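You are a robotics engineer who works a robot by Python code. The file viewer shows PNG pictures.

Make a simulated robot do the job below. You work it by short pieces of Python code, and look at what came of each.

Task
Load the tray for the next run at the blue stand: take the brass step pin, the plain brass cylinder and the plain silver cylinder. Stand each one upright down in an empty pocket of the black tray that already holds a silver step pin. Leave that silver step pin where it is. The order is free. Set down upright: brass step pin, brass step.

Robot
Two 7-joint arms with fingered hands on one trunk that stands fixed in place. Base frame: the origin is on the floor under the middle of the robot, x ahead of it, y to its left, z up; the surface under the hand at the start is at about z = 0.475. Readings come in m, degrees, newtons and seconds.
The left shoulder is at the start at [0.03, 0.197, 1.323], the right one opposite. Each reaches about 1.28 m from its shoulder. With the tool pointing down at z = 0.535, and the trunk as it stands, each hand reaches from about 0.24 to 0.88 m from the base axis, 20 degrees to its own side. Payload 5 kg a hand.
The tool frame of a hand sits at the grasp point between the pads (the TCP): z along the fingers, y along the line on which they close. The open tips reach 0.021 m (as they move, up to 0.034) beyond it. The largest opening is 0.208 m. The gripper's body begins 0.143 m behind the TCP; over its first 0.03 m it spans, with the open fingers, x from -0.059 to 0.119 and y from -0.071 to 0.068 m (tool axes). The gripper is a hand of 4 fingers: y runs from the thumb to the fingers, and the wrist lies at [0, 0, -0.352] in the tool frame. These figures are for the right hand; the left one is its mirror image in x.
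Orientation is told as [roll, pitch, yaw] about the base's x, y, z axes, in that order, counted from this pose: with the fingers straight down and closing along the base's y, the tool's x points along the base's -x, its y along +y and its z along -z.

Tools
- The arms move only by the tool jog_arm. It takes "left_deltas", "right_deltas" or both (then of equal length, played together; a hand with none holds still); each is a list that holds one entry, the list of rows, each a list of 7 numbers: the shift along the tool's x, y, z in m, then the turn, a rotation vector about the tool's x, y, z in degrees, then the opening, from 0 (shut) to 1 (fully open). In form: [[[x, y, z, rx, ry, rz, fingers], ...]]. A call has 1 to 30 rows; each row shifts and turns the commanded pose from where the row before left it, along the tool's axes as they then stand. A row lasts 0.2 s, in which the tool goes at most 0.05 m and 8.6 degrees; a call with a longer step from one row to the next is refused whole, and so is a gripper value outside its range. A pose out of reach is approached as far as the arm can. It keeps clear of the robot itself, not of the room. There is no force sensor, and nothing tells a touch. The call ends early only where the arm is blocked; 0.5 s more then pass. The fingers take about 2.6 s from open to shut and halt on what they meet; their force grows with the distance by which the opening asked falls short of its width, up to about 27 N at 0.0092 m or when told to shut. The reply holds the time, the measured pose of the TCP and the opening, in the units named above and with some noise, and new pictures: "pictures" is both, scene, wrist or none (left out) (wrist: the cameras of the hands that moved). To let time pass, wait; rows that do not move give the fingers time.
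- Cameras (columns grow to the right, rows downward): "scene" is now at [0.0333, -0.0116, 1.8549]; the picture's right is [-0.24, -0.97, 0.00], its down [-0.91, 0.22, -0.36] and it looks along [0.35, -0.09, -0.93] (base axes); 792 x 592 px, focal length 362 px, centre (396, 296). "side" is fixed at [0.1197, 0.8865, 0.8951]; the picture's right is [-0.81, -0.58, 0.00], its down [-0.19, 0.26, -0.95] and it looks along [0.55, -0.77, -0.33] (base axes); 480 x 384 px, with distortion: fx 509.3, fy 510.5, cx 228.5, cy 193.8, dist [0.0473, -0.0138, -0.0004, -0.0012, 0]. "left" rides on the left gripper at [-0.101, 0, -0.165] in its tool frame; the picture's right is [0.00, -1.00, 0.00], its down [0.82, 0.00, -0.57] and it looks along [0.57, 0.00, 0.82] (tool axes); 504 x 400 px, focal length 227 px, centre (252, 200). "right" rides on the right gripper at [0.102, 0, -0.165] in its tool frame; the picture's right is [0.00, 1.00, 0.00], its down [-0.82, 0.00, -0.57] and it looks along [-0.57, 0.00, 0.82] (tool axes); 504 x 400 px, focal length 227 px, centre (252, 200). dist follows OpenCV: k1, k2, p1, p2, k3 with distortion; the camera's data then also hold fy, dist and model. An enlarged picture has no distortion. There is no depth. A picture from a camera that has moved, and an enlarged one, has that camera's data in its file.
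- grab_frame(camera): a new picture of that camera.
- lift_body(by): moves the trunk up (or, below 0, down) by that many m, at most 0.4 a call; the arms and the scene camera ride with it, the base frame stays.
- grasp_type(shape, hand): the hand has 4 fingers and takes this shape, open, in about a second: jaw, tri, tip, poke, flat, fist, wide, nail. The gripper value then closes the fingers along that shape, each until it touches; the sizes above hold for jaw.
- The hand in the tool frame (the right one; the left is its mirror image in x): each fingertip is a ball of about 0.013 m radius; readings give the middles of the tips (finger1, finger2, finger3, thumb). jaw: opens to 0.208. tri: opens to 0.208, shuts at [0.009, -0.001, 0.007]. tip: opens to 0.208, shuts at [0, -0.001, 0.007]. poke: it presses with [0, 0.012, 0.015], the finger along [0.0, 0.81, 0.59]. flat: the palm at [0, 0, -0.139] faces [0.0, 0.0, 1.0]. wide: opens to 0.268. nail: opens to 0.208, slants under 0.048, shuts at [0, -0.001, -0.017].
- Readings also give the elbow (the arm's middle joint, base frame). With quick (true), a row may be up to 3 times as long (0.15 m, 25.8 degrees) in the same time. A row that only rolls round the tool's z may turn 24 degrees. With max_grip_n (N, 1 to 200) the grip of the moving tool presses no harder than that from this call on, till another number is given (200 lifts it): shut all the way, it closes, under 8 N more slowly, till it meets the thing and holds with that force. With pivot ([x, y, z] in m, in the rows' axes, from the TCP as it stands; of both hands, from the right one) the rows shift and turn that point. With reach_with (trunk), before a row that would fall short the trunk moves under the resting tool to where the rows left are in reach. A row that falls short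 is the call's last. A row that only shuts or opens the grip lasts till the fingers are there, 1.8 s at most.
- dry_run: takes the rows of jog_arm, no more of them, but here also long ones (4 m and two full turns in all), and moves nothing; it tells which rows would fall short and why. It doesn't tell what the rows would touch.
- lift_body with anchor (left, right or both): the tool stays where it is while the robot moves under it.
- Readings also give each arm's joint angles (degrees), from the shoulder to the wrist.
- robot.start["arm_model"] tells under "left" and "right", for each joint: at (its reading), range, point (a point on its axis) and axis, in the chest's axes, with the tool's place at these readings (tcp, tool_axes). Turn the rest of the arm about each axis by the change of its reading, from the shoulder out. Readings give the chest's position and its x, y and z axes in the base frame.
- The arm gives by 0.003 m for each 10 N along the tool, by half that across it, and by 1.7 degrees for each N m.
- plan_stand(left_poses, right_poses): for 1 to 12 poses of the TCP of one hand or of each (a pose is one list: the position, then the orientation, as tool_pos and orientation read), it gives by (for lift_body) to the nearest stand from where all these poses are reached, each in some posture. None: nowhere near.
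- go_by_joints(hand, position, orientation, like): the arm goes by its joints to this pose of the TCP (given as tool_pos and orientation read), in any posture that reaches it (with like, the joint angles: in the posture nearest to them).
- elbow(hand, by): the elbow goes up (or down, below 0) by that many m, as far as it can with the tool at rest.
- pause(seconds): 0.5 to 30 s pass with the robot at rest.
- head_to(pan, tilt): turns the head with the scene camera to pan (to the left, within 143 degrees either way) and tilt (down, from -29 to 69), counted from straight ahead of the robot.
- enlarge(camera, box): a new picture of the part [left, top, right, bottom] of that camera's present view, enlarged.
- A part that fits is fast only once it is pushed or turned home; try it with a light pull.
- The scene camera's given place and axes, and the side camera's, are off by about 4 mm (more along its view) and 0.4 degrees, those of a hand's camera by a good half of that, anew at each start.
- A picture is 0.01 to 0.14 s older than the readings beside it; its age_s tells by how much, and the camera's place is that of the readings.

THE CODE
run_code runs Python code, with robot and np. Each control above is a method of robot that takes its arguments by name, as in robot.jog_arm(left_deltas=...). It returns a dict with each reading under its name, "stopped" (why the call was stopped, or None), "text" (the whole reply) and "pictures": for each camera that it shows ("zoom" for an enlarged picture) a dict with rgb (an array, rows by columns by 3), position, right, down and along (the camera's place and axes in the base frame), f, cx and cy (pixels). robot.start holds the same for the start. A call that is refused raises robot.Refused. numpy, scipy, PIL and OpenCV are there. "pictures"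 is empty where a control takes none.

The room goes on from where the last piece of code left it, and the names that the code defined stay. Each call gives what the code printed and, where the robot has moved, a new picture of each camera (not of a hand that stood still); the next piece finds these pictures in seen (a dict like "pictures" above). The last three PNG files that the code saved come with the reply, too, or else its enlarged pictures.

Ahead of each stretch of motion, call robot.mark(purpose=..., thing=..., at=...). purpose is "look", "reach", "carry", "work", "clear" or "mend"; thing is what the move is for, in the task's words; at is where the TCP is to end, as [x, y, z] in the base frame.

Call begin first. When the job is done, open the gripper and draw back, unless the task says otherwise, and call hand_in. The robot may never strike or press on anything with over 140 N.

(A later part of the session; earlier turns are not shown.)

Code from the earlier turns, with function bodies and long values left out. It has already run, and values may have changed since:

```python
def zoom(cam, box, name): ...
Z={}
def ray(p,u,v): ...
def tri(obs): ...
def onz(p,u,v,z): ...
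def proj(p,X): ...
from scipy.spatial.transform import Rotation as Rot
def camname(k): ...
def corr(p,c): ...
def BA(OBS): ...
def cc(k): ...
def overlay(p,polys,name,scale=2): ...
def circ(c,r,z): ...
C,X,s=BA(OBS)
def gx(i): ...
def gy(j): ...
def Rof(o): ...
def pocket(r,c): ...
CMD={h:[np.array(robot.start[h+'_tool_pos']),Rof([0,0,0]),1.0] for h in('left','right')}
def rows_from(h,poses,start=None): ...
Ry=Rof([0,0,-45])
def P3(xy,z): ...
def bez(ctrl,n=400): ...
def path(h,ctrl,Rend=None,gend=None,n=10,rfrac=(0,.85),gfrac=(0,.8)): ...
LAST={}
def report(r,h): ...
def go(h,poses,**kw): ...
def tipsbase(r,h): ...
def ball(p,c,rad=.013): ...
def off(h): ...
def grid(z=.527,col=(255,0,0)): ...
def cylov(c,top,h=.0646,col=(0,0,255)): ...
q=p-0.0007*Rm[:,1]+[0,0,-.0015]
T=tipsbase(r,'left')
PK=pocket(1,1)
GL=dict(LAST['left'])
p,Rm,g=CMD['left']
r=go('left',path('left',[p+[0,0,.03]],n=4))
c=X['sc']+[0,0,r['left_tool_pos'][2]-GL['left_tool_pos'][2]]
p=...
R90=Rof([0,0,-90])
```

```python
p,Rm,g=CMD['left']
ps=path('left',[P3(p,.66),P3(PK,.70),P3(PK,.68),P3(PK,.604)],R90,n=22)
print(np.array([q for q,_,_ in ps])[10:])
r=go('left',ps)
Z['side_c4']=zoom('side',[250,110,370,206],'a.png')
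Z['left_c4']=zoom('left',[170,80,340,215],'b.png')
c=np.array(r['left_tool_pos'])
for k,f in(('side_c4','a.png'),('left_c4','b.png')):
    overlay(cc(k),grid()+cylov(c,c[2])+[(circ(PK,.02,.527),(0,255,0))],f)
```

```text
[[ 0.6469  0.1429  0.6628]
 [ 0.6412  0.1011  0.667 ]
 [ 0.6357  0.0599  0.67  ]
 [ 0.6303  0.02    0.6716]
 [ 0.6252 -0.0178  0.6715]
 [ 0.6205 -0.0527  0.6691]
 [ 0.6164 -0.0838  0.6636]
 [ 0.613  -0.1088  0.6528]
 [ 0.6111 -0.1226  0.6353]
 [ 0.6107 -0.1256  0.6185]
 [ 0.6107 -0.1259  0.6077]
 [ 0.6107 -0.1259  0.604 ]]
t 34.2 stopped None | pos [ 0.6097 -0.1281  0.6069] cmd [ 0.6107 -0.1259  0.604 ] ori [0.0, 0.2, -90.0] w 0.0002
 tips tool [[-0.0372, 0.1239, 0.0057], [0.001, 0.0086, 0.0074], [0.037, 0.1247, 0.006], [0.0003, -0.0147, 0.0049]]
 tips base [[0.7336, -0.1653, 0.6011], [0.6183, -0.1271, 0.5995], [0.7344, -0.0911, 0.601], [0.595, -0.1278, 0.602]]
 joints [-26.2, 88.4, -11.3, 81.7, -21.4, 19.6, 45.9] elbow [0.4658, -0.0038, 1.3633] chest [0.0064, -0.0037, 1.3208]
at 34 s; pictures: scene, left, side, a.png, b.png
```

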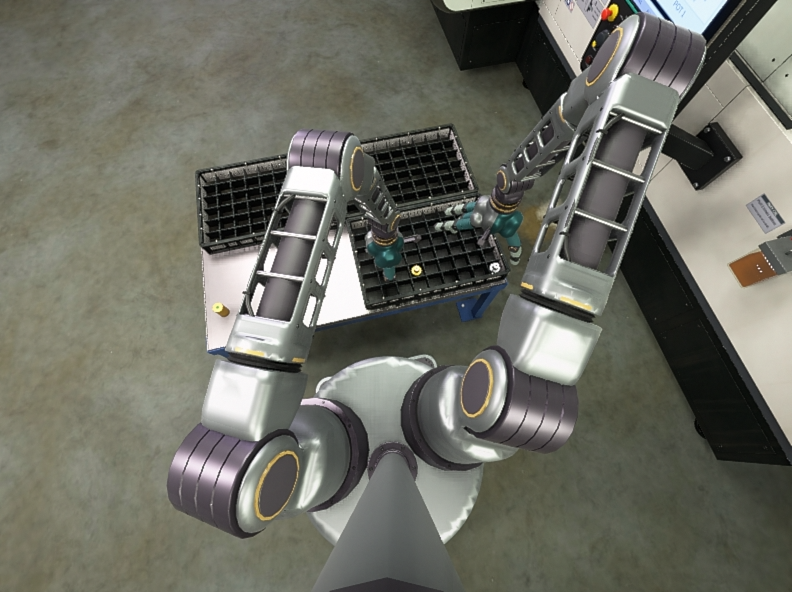

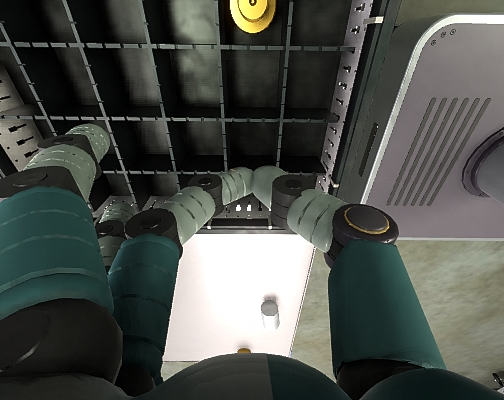

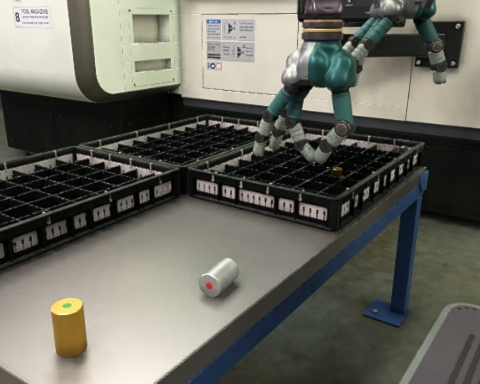

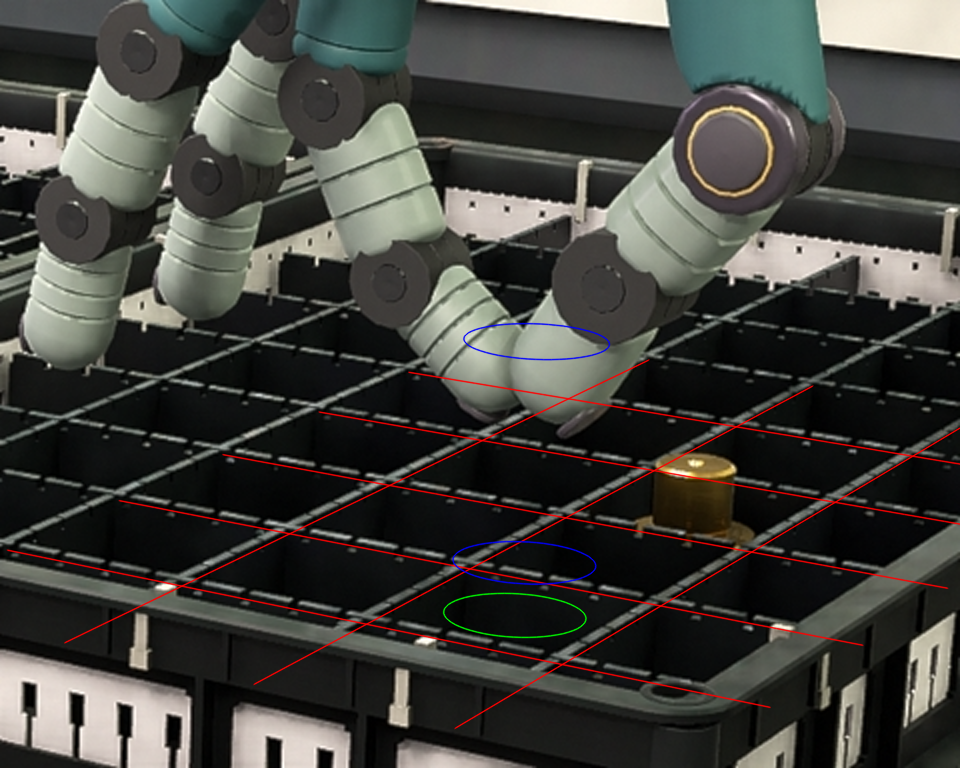

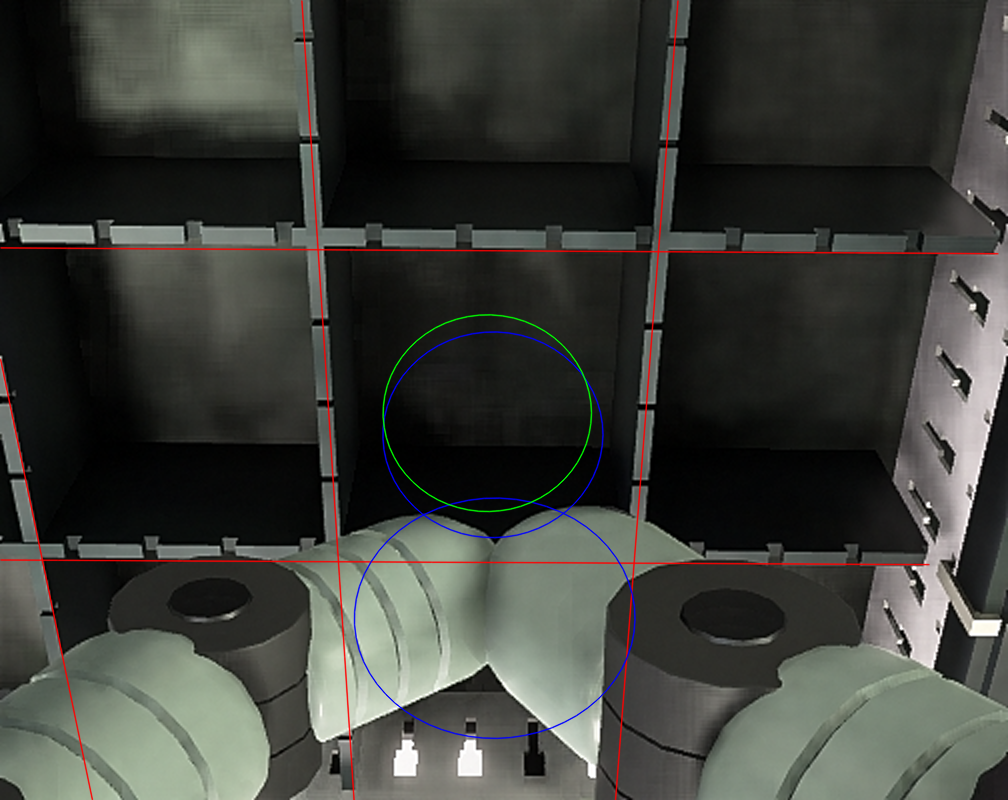

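```python
Z['side_m1']=zoom('side',[170,235,270,315],'a.png')
Z['left_m1']=zoom('left',[228,280,312,347],'b.png')
f=robot.grab_frame(camera='side');print(f.get('clock'),f['text'][:200])
Z['side_m2']=zoom('side',[170,235,270,315],'c.png')
print(np.abs(Z['side_m1']['rgb'].astype(int)-Z['side_m2']['rgb']).mean())
```

```text
None taken
0.7984592013888889
at 34 s; pictures: a.png, b.png, c.png
```

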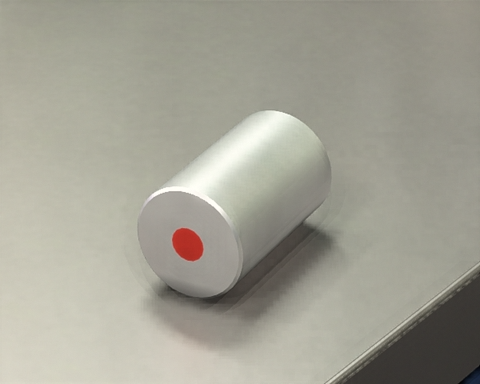

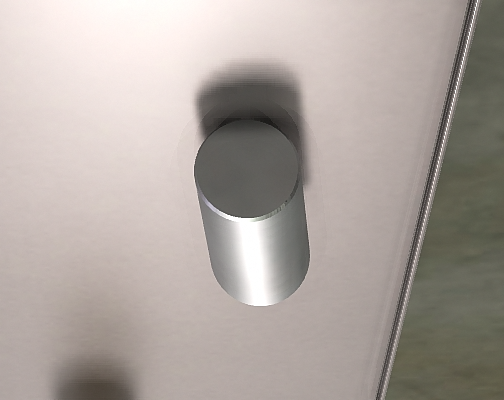

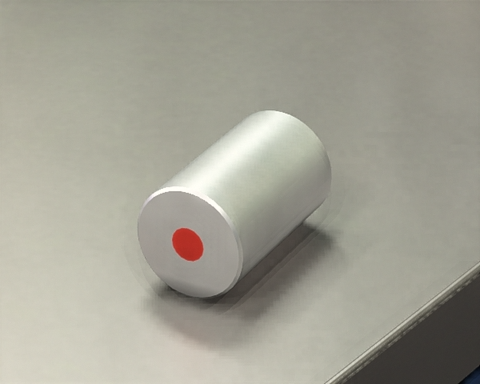

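```python
TOP=onz(cc('side_m1'),187.5,244,.495);BOT=onz(cc('left_m1'),247,169,.495)
print(TOP,BOT,np.linalg.norm(TOP-BOT))
def cyl3(a,b,r=.02,col=(0,0,255)):
    d=(b-a)/np.linalg.norm(b-a);u=np.cross(d,[0.3,0.2,1]);u/=np.linalg.norm(u);v=np.cross(d,u);t=np.linspace(0,2*np.pi,60)[:,None]
    return [(c+r*(np.cos(t)*u+np.sin(t)*v),col) for c in(a,b)]
for ang in(0,):
    d=(BOT-TOP);d/=np.linalg.norm(d);B2=TOP+d*.0646
    overlay(cc('side_m1'),cyl3(TOP,B2),'a.png');overlay(cc('left_m1'),cyl3(TOP,B2),'b.png')
print('axis',d,np.degrees(np.arctan2(-d[1],-d[0])))
print('edge',onz(cc('side_m1'),400,326,.475),onz(cc('left_m1'),425,200,.475))
print(robot.dry_run(left_deltas=[[[0,0,0,0,0,0,0]]])['text'])
```

```text
[0.5633 0.3269 0.495 ] [0.5701 0.2618 0.495 ] 0.06542791289134905
axis [ 0.1037 -0.9946  0.    ] 95.95470991287839
edge [0.4968 0.3012 0.475 ] [0.4927 0.3205 0.475 ]
every row is in reach
left fingertips at the last pose, as now bent (base frame): [[0.734, -0.164, 0.6], [0.618, -0.127, 0.598], [0.735, -0.09, 0.6], [0.596, -0.127, 0.601]]
at 34 s; pictures: scene, side, a.png, b.png
```

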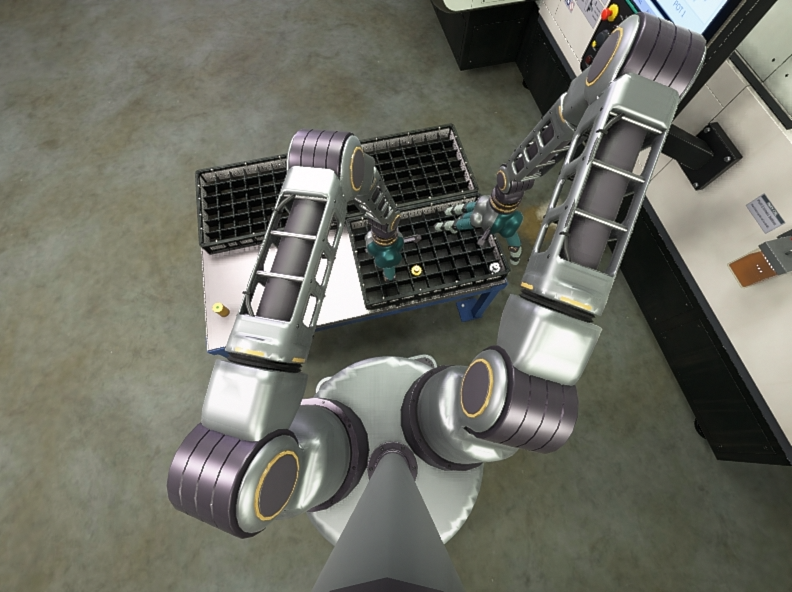

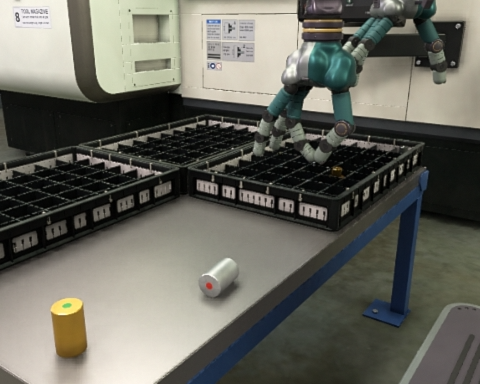

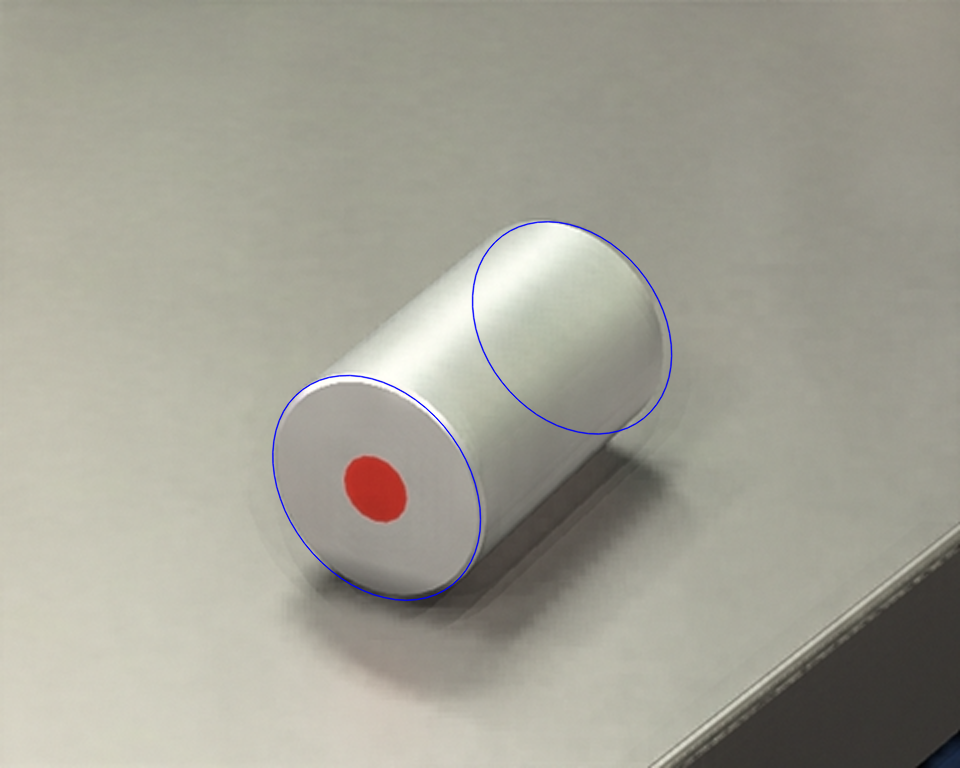

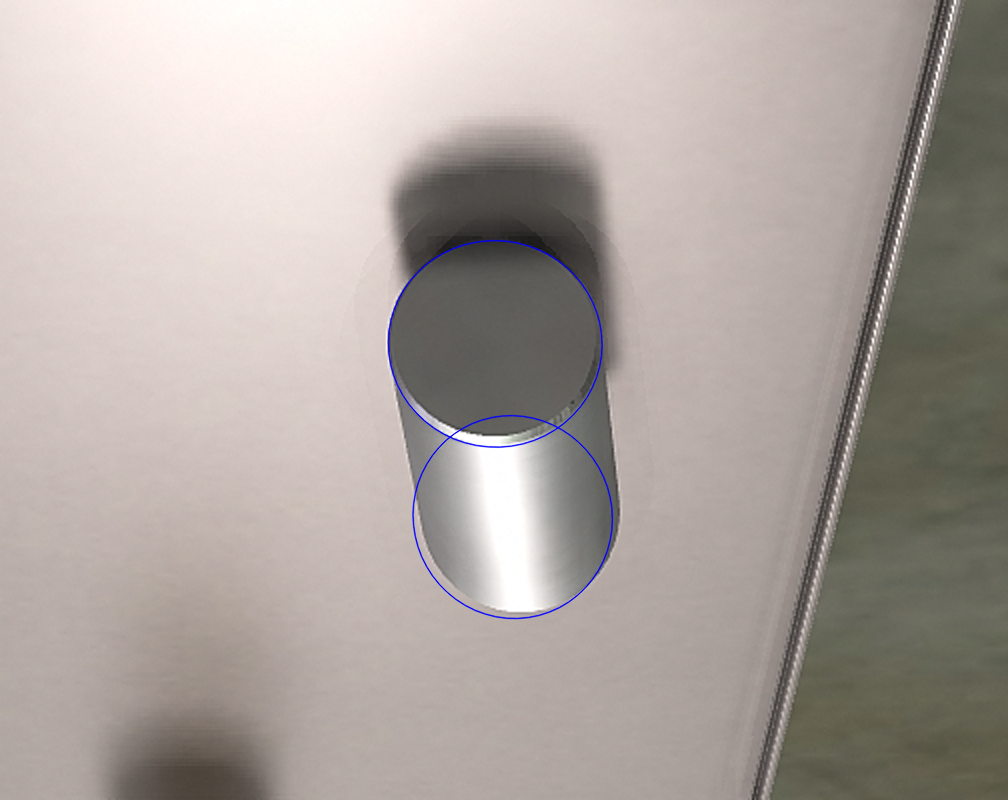

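```python
def RZ(a): return Rot.from_euler('z',a,degrees=True).as_matrix()
DX=Rot.from_euler('x',-2.1,degrees=True).as_matrix()
CT=np.array([0,0,.0066])
def pframe(az,tilt):
    # az: azimuth of thumb->finger; tilt>0: fingers lean toward az+90
    y=np.array([np.cos(np.radians(az)),np.sin(np.radians(az)),0]);a=np.cross([0,0,1],y)
    z=a*np.sin(np.radians(tilt))-np.array([0,0,1])*np.cos(np.radians(tilt))
    return np.c_[np.cross(y,z),y,z]
def tool(pt,az,tilt):
    Rm=pframe(az,tilt)@DX
    return np.array(pt)-Rm@CT,Rm
AZ=8.0
a=np.array([-np.sin(np.radians(AZ)),np.cos(np.radians(AZ)),0])
TOPm=TOP+[-.0005,0,0]
PIN=TOPm-a*.0145;PIN[2]=.4948
print(PIN, np.allclose(pframe(45,0),Ry))
for al in (30,35):
  for azf,spot in [(8,(.62,.33)),(-20,(.62,.33)),(-45,(.61,.32)),(-70,(.62,.30))]:
    seq=[(*tool(PIN+[0,0,.15],AZ,-al),.3),(*tool(PIN,AZ,-al),.3),(*tool(PIN+[0,0,.06],AZ,-al),.3),(*tool(P3(spot,.56),(AZ+azf)/2,45-al),.3),(*tool(P3(spot,.55),azf,90-al),.3),(*tool(P3(spot,.525),azf,90-al),.3),(*tool(P3(spot,.53),azf,0),.3)]
    print(al,azf,robot.dry_run(left_deltas=[rows_from('left',seq)])['text'].split('\n')[0])
```

```text
[0.5649 0.3126 0.4948] True
30 8 every row is in reach
30 -20 every row is in reach
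30 -45 every row is in reach
30 -70 every row is in reach
35 8 every row is in reach
35 -20 every row is in reach
35 -45 every row is in reach
35 -70 every row is in reach
at 34 s; pictures: scene, side
```

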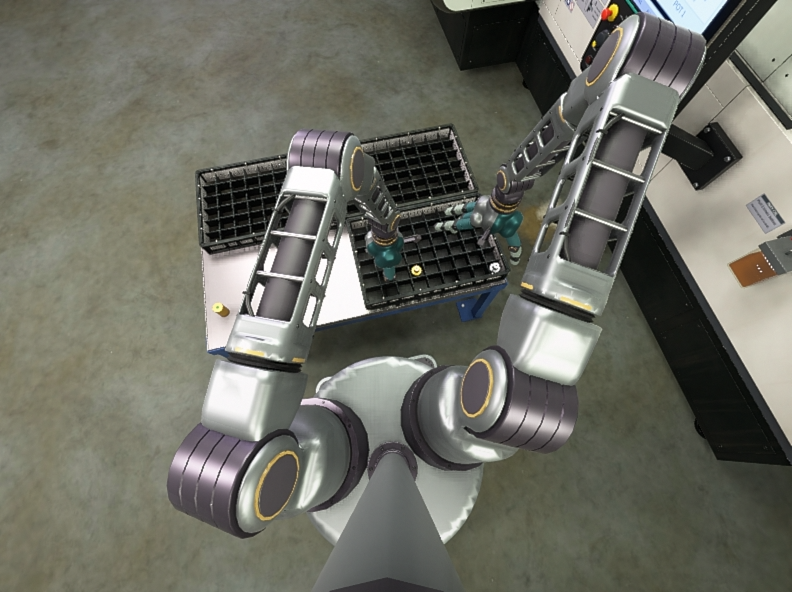

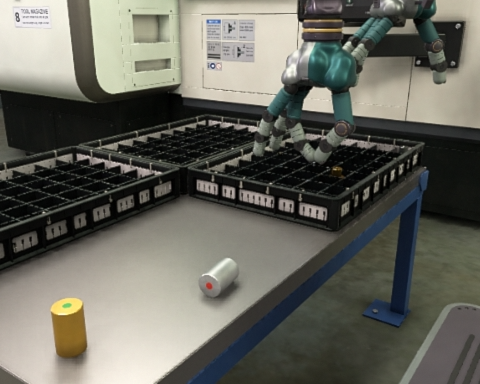

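```python
AL=32
pg,Rg=tool(PIN,AZ,-AL)
robot.mark(purpose='mend',thing='plain silver cylinder',at=pg.tolist())
p,Rm,g=CMD['left']
ps=path('left',[P3(p,.66),P3(pg,.68),pg+[0,0,.06]],Rg,0.29,n=17,rfrac=(.15,.9),gfrac=(0,.2))
print(np.array([q for q,_,_ in ps]))
r=go('left',ps)
Z['side_m3']=zoom('side',[120,170,300,314],'a.png')
Z['left_m3']=zoom('left',[160,70,350,221],'b.png')
T=tipsbase(r,'left');B2=TOPm-a*.0646
for k,f in(('side_m3','a.png'),('left_m3','b.png')):
    p=cc(k);overlay(p,[(ball(p,T[1]),(255,0,0)),(ball(p,T[3],.015),(255,0,0))]+cyl3(TOPm,B2),f)
```

```text
[[ 0.6106 -0.1248  0.6087]
 [ 0.6096 -0.1153  0.6185]
 [ 0.6075 -0.0958  0.6276]
 [ 0.6047 -0.0687  0.6352]
 [ 0.6012 -0.0357  0.6411]
 [ 0.5973  0.0017  0.6454]
 [ 0.593   0.0422  0.6478]
 [ 0.5885  0.0847  0.6483]
 [ 0.584   0.1276  0.6465]
 [ 0.5795  0.1699  0.6424]
 [ 0.5753  0.2099  0.6356]
 [ 0.5715  0.2463  0.6258]
 [ 0.5682  0.277   0.6126]
 [ 0.5658  0.2998  0.5962]
 [ 0.5645  0.3122  0.5787]
 [ 0.5642  0.3157  0.5653]
 [ 0.5641  0.316   0.5604]]
t 38.8 stopped None | pos [0.5638 0.3142 0.5623] cmd [0.5641 0.316  0.5604] ori [1.9, -31.9, -81.8] w 0.0599
 tips tool [[-0.037, 0.1642, -0.0193], [0.0004, 0.0432, 0.0078], [0.037, 0.1636, -0.0185], [0.0008, -0.0449, 0.0061]]
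 tips base [[0.7282, 0.3194, 0.6029], [0.6072, 0.3174, 0.5567], [0.7187, 0.381, 0.5631], [0.5201, 0.3045, 0.5554]]
 joints [56.4, 78.6, 20.2, 84.9, -19.7, 23.4, -25.3] elbow [0.3072, 0.5811, 1.2432] chest [0.0047, 0.0006, 1.3244]
at 39 s; pictures: scene, left, side, a.png, b.png
```

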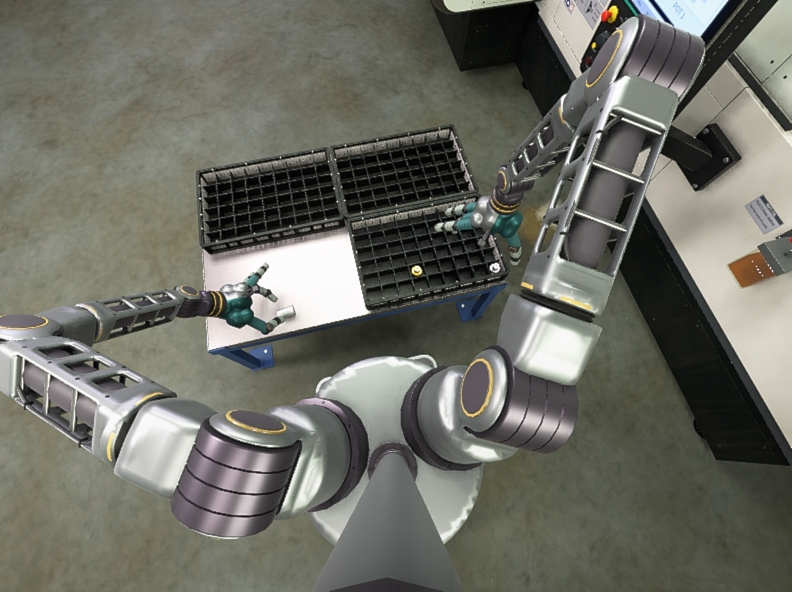

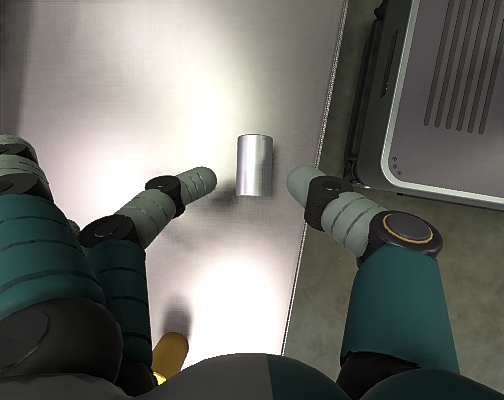

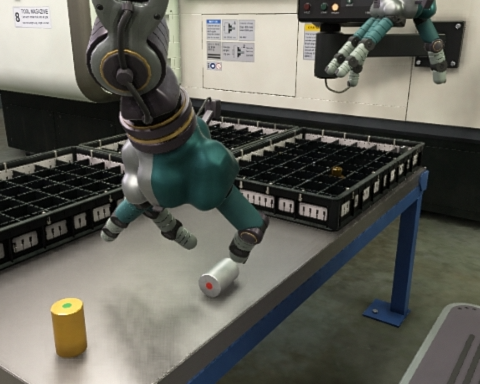

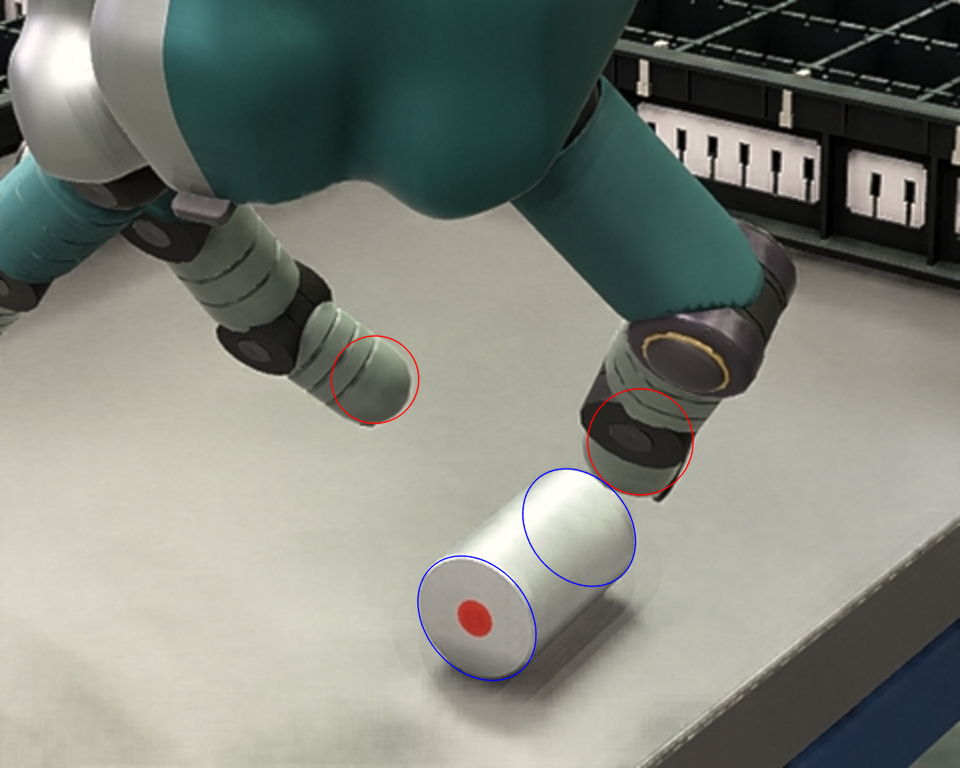

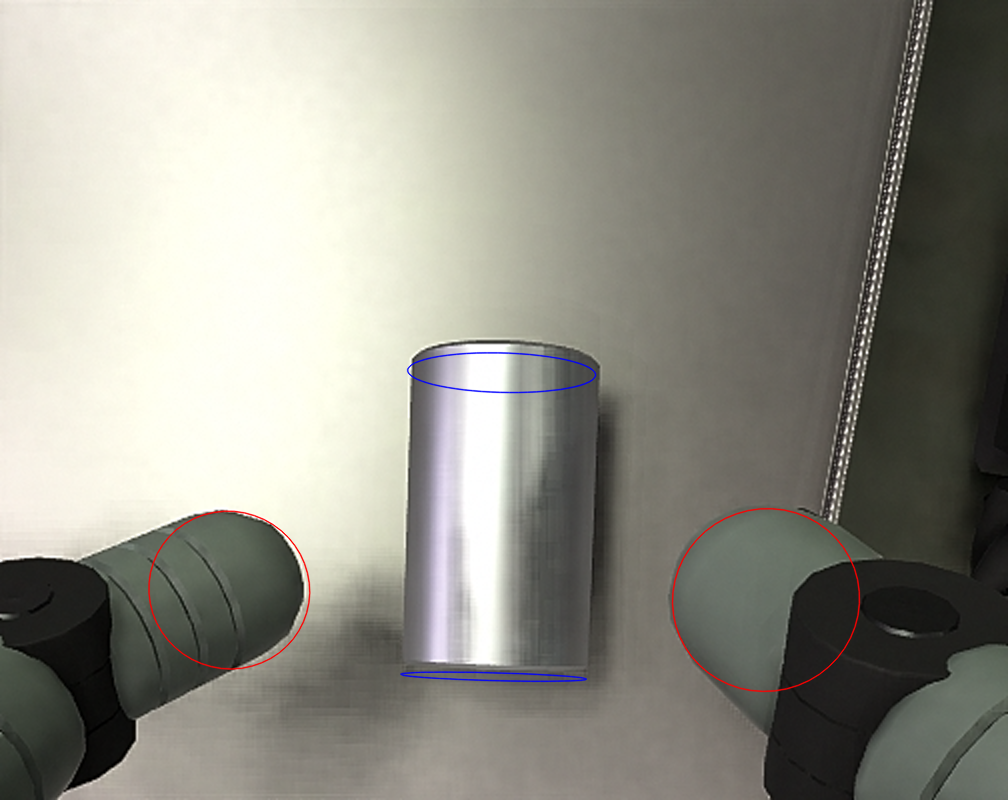

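```python
q=pg+[-.0007,0,-.0015]
r=go('left',path('left',[q],n=6))
Z['side_m4']=zoom('side',[150,220,290,332],'a.png')
Z['left_m4']=zoom('left',[180,100,330,219],'b.png')
T=tipsbase(r,'left')
for k,f in(('side_m4','a.png'),('left_m4','b.png')):
    p=cc(k);overlay(p,[(ball(p,T[1]),(255,0,0)),(ball(p,T[3],.015),(255,0,0))]+cyl3(TOPm,B2),f)
```

```text
t 40.4 stopped None | pos [0.5629 0.315  0.5007] cmd [0.5634 0.316  0.4989] ori [1.9, -32.0, -81.7] w 0.0599
 tips tool [[-0.037, 0.1642, -0.0193], [0.0004, 0.0432, 0.0078], [0.037, 0.1636, -0.0185], [0.0008, -0.0449, 0.0061]]
 tips base [[0.7273, 0.3205, 0.5413], [0.6063, 0.3183, 0.4951], [0.7177, 0.3821, 0.5014], [0.5192, 0.3052, 0.4938]]
 joints [57.0, 85.9, 20.4, 76.2, -20.1, 25.3, -28.2] elbow [0.3031, 0.5655, 1.1846] chest [0.0047, 0.0006, 1.3244]
at 40 s; pictures: scene, left, side, a.png, b.png
```

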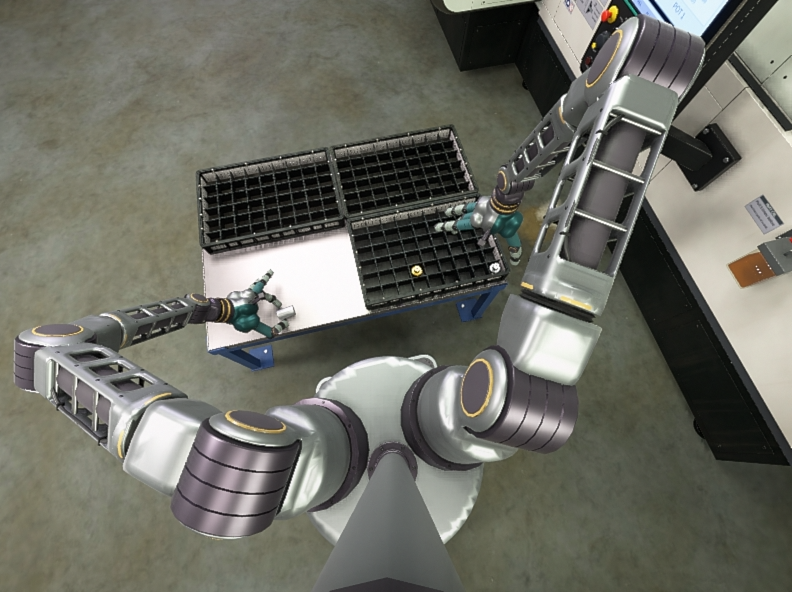

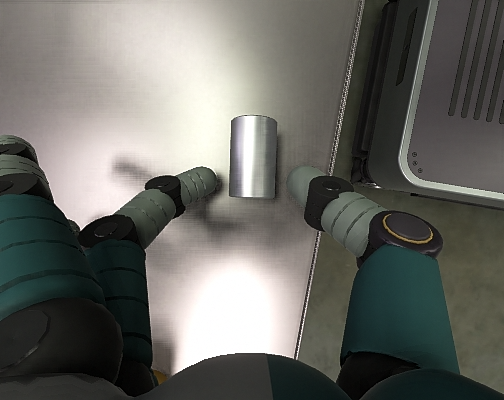

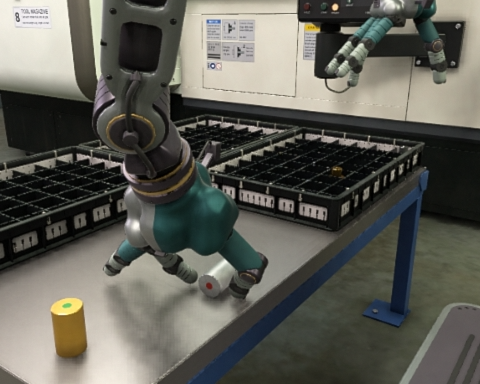

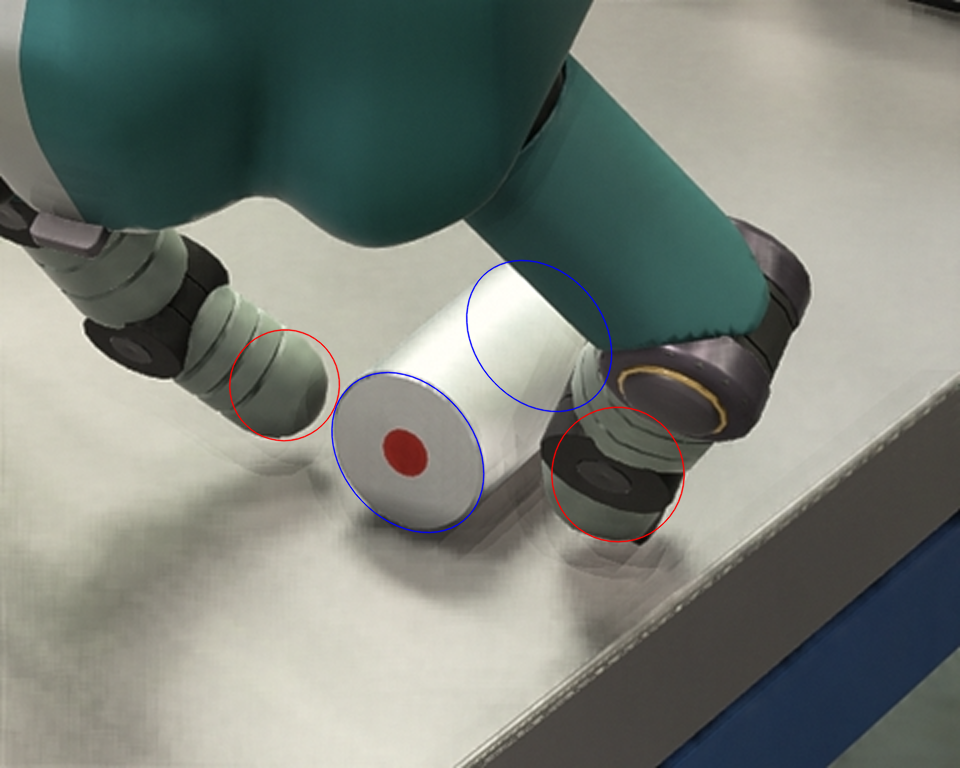

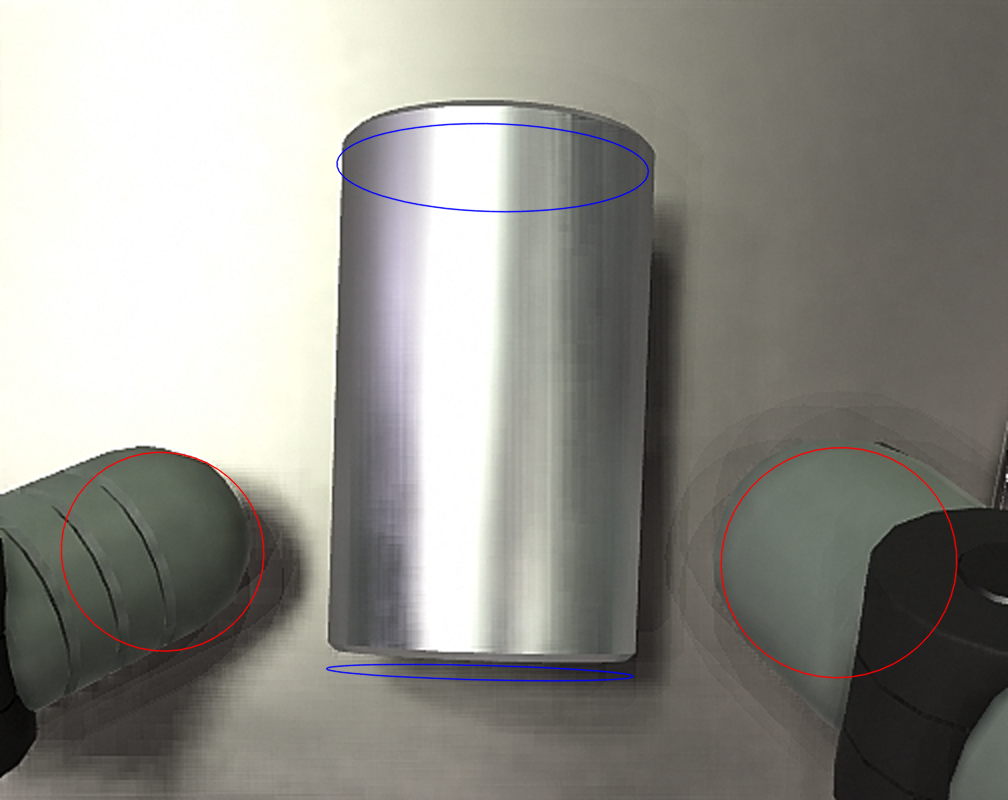

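```python
p,Rm,g=CMD['left']
CMD_save=list(CMD['left'])
CMD['left']=[p,Rm,0.0]
lift=path('left',[p+[0,0,.03]],n=4)
CMD['left']=CMD_save
r=go('left',[(p,Rm,0.0)]+lift,max_grip_n=18)
Z['side_m5']=zoom('side',[150,200,290,312],'a.png')
Z['left_m5']=zoom('left',[180,100,330,219],'b.png')
T=tipsbase(r,'left');dz=np.array([0,0,r['left_tool_pos'][2]-.5007])
for k,f in(('side_m5','a.png'),('left_m5','b.png')):
    p=cc(k);overlay(p,cyl3(TOPm+dz,B2+dz),f)
```

```text
t 42.9 stopped None | pos [0.5633 0.3157 0.5305] cmd [0.5634 0.316  0.5289] ori [1.8, -31.8, -81.9] w 0.0362
 tips tool [[-0.0372, 0.1244, 0.006], [-0.0002, 0.0288, 0.0083], [0.0371, 0.1248, 0.0058], [0.0005, -0.033, 0.0049]]
 tips base [[0.6912, 0.3009, 0.5483], [0.5926, 0.3158, 0.5243], [0.6827, 0.3635, 0.5094], [0.5312, 0.3084, 0.5252]]
 joints [56.5, 82.1, 19.9, 80.8, -19.7, 23.9, -26.7] elbow [0.3066, 0.5725, 1.2156] chest [0.0049, 0.0006, 1.3244]
at 43 s; pictures: scene, left, side, a.png, b.png
```

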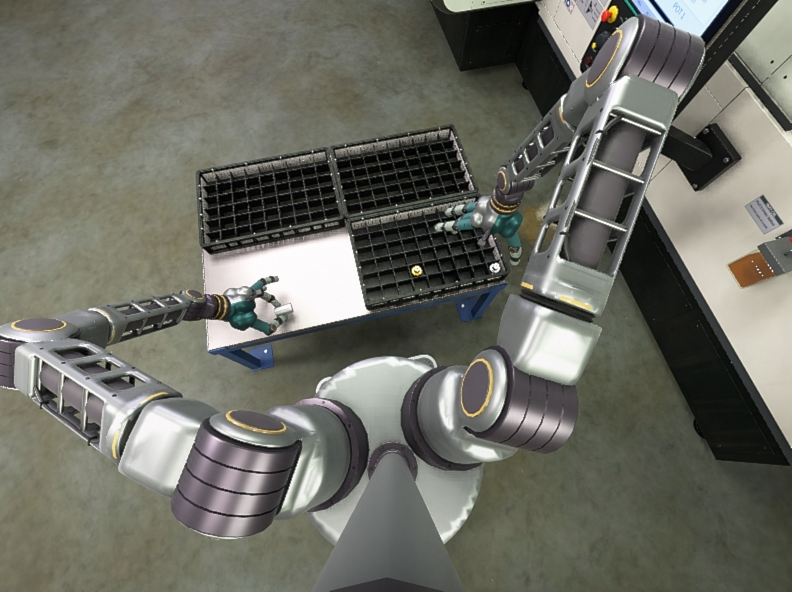

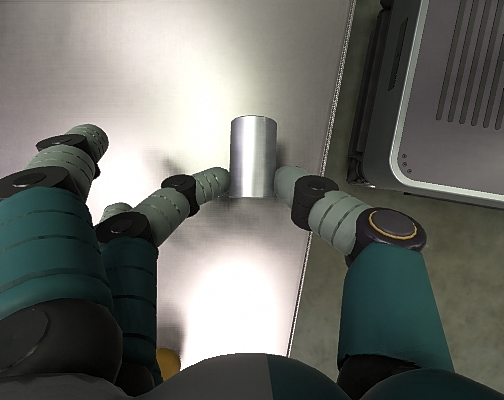

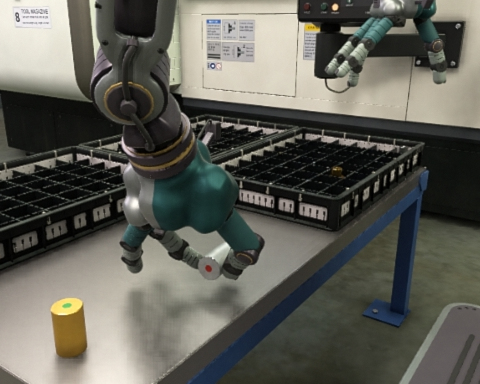

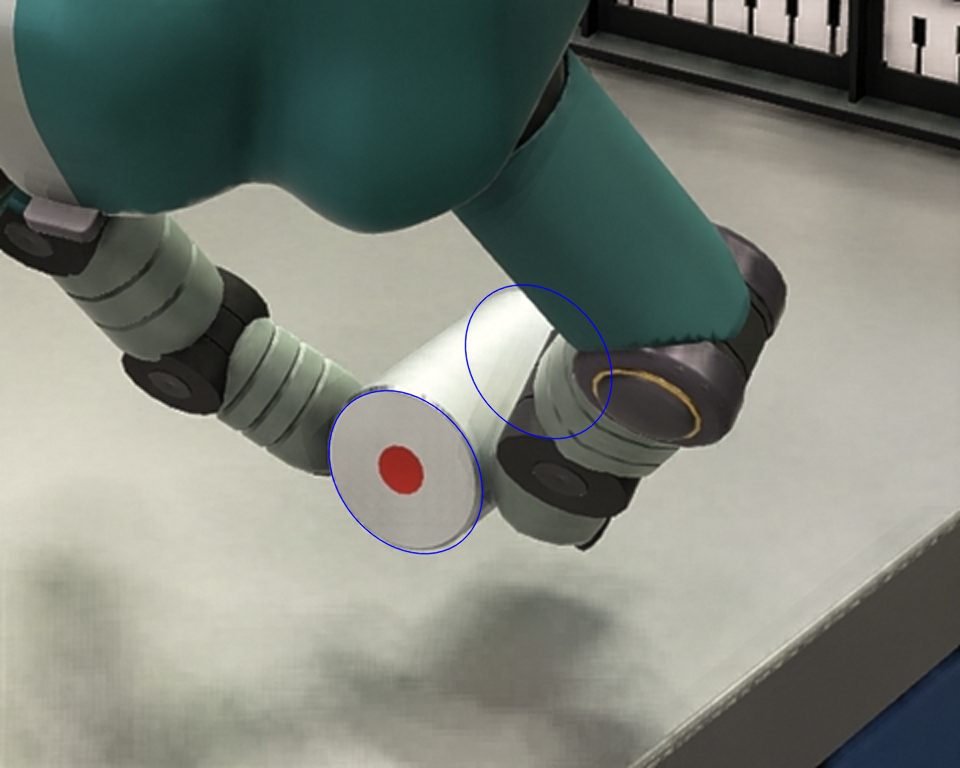

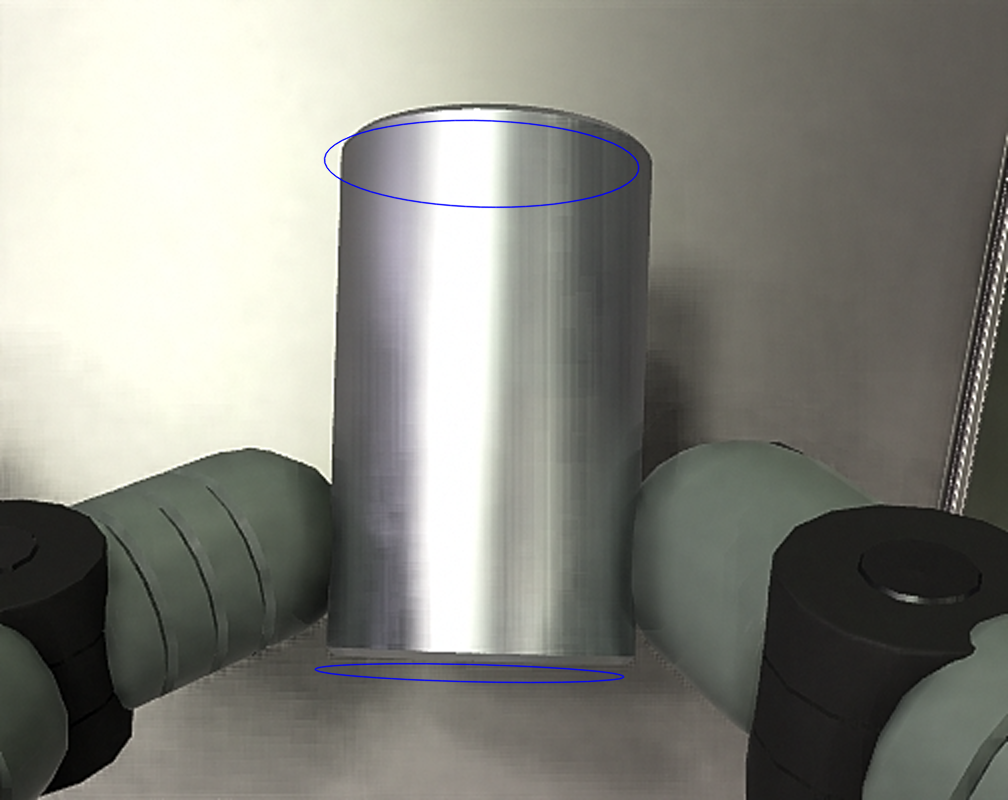

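```python
sm=lambda t:(lambda u:u*u*(3-2*u))(min(1,max(0,t)))
def pinchpt(h): return CMD[h][0]+CMD[h][1]@CT
SPOT=np.array([.635,.305]);AZF=-35.
p0=pinchpt('left');p1=P3(SPOT,.538)
robot.mark(purpose='mend',thing='plain silver cylinder',at=tool(P3(SPOT,.526),AZF,90-AL)[0].tolist())
n=22;ps=[]
for i in range(1,n+1):
    t=i/n;s_=sm(t)
    pt=p0+(p1-p0)*sm(t/.7);pt[2]+=0.012*np.sin(np.pi*t)
    ps.append((*tool(pt,AZ+(AZF-AZ)*s_,-AL+90*s_),0.0))
print(robot.dry_run(left_deltas=[rows_from('left',ps)])['text'].split('\n')[0])
r=go('left',ps)
Z['side_m6']=zoom('side',[100,170,280,314],'a.png')
Z['left_m6']=zoom('left',[160,80,350,231],'b.png')
c=np.array(r['left_tool_pos'])+Rof(r['left_orientation'])@CT
for k,f in(('side_m6','a.png'),('left_m6','b.png')):
    p=cc(k);overlay(p,cylov(c,c[2]+.0133),f)
```

```text
every row is in reach
t 49.3 stopped None | pos [0.6298 0.3004 0.5441] cmd [0.6316 0.3006 0.5415] ori [2.2, 57.7, -124.6] w 0.0356
 tips tool [[-0.0359, 0.1249, 0.0057], [-0.0002, 0.0288, 0.0083], [0.0372, 0.1242, 0.0061], [0.0, -0.0322, 0.005]]
 tips base [[0.7223, 0.2142, 0.5133], [0.6571, 0.2888, 0.5401], [0.7441, 0.2471, 0.5748], [0.6065, 0.3229, 0.5408]]
 joints [-10.7, 106.5, -18.3, 86.5, -116.0, 62.9, 99.6] elbow [0.4719, 0.0734, 1.1787] chest [0.0061, -0.0027, 1.318]
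at 49 s; pictures: scene, left, side, a.png, b.png
```

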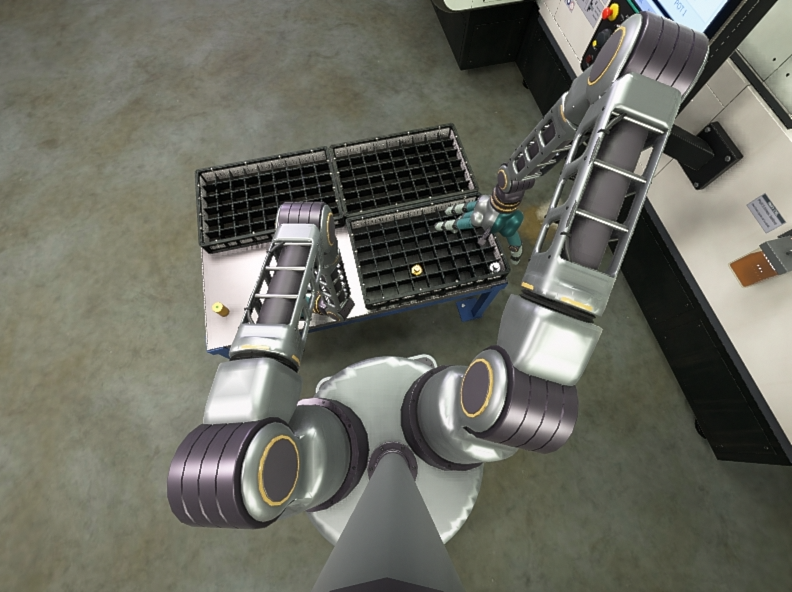

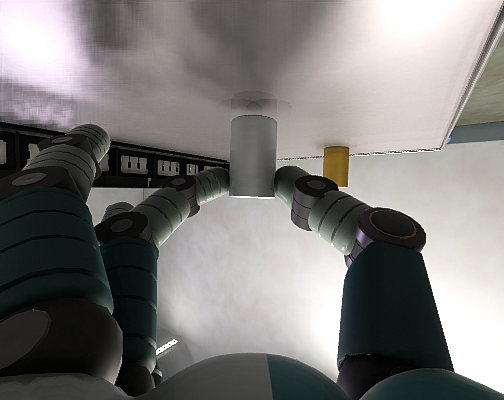

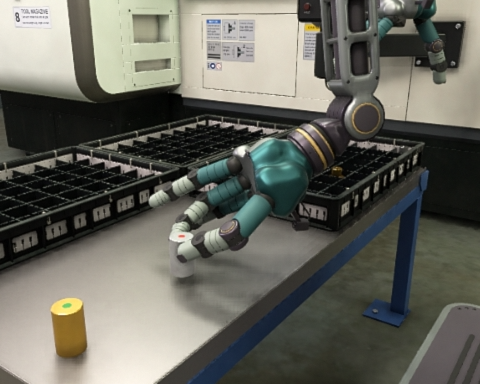

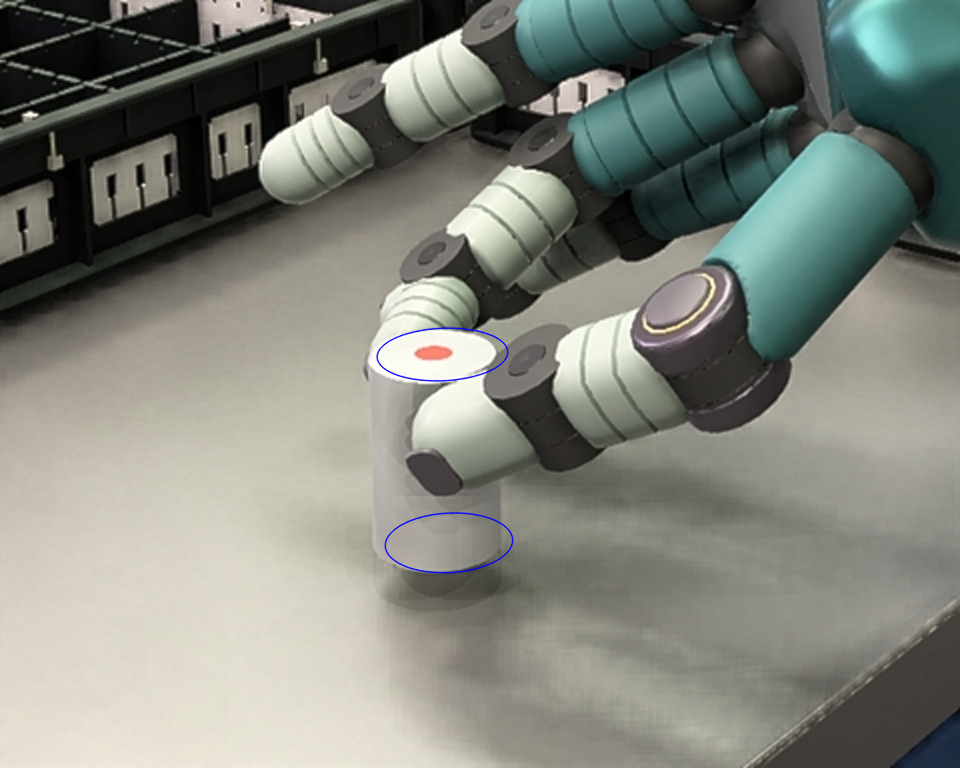

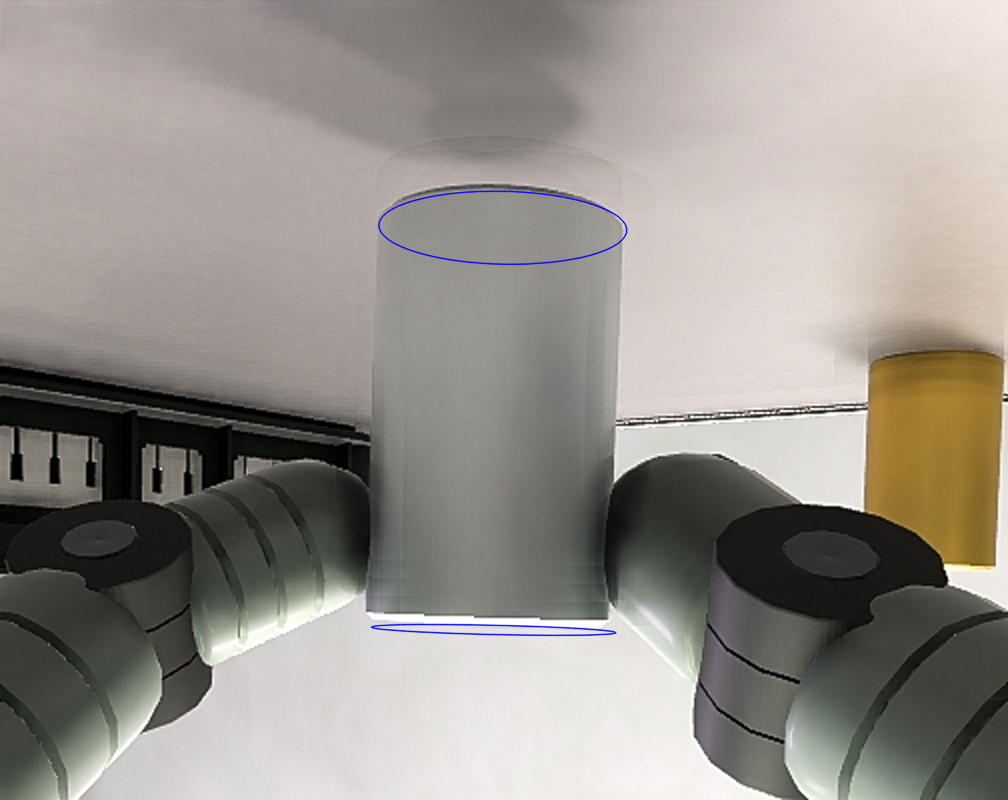

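```python
p,Rm,g=CMD['left']
r=go('left',path('left',[p+[0,0,-.014]],n=5))
p,Rm,g=CMD['left']
r=go('left',[(p,Rm,0.29)])
Z['side_m7']=zoom('side',[120,200,260,312],'a.png')
Z['left_m7']=zoom('left',[160,80,350,231],'b.png')
c=np.array(r['left_tool_pos'])+Rof(r['left_orientation'])@CT
for k,f in(('side_m7','a.png'),('left_m7','b.png')):
    p=cc(k);overlay(p,cylov(c,.5396),f)
print(c)
```

```text
t 50.5 stopped None | pos [0.6315 0.3003 0.5299] cmd [0.6316 0.3006 0.5275] ori [1.6, 58.3, -125.1] w 0.0356
 tips tool [[-0.0359, 0.1249, 0.0057], [-0.0002, 0.0288, 0.0083], [0.0372, 0.1242, 0.0061], [0.0, -0.0322, 0.005]]
 tips base [[0.724, 0.2145, 0.4982], [0.6588, 0.2887, 0.5258], [0.7457, 0.2466, 0.5602], [0.6082, 0.3228, 0.5268]]
 joints [-10.1, 108.5, -18.5, 83.6, -115.2, 63.0, 98.4] elbow [0.4662, 0.0702, 1.1628] chest [0.0061, -0.0027, 1.318]
t 52.2 stopped None | pos [0.6301 0.3003 0.5298] cmd [0.6316 0.3006 0.5275] ori [1.7, 58.3, -125.1] w 0.0602
 tips tool [[-0.0375, 0.1629, -0.019], [0.0004, 0.0438, 0.0092], [0.0374, 0.1642, -0.0195], [0.0002, -0.0452, 0.0067]]
 tips base [[0.7399, 0.1743, 0.5104], [0.6701, 0.2806, 0.526], [0.7633, 0.2054, 0.5744], [0.5973, 0.3318, 0.5257]]
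 joints [-10.1, 108.5, -18.5, 83.7, -115.3, 62.9, 98.6] elbow [0.4662, 0.0702, 1.1628] chest [0.0059, -0.0028, 1.318]
[0.6335 0.3048 0.5263]
at 52 s; pictures: scene, left, side, a.png, b.png
```

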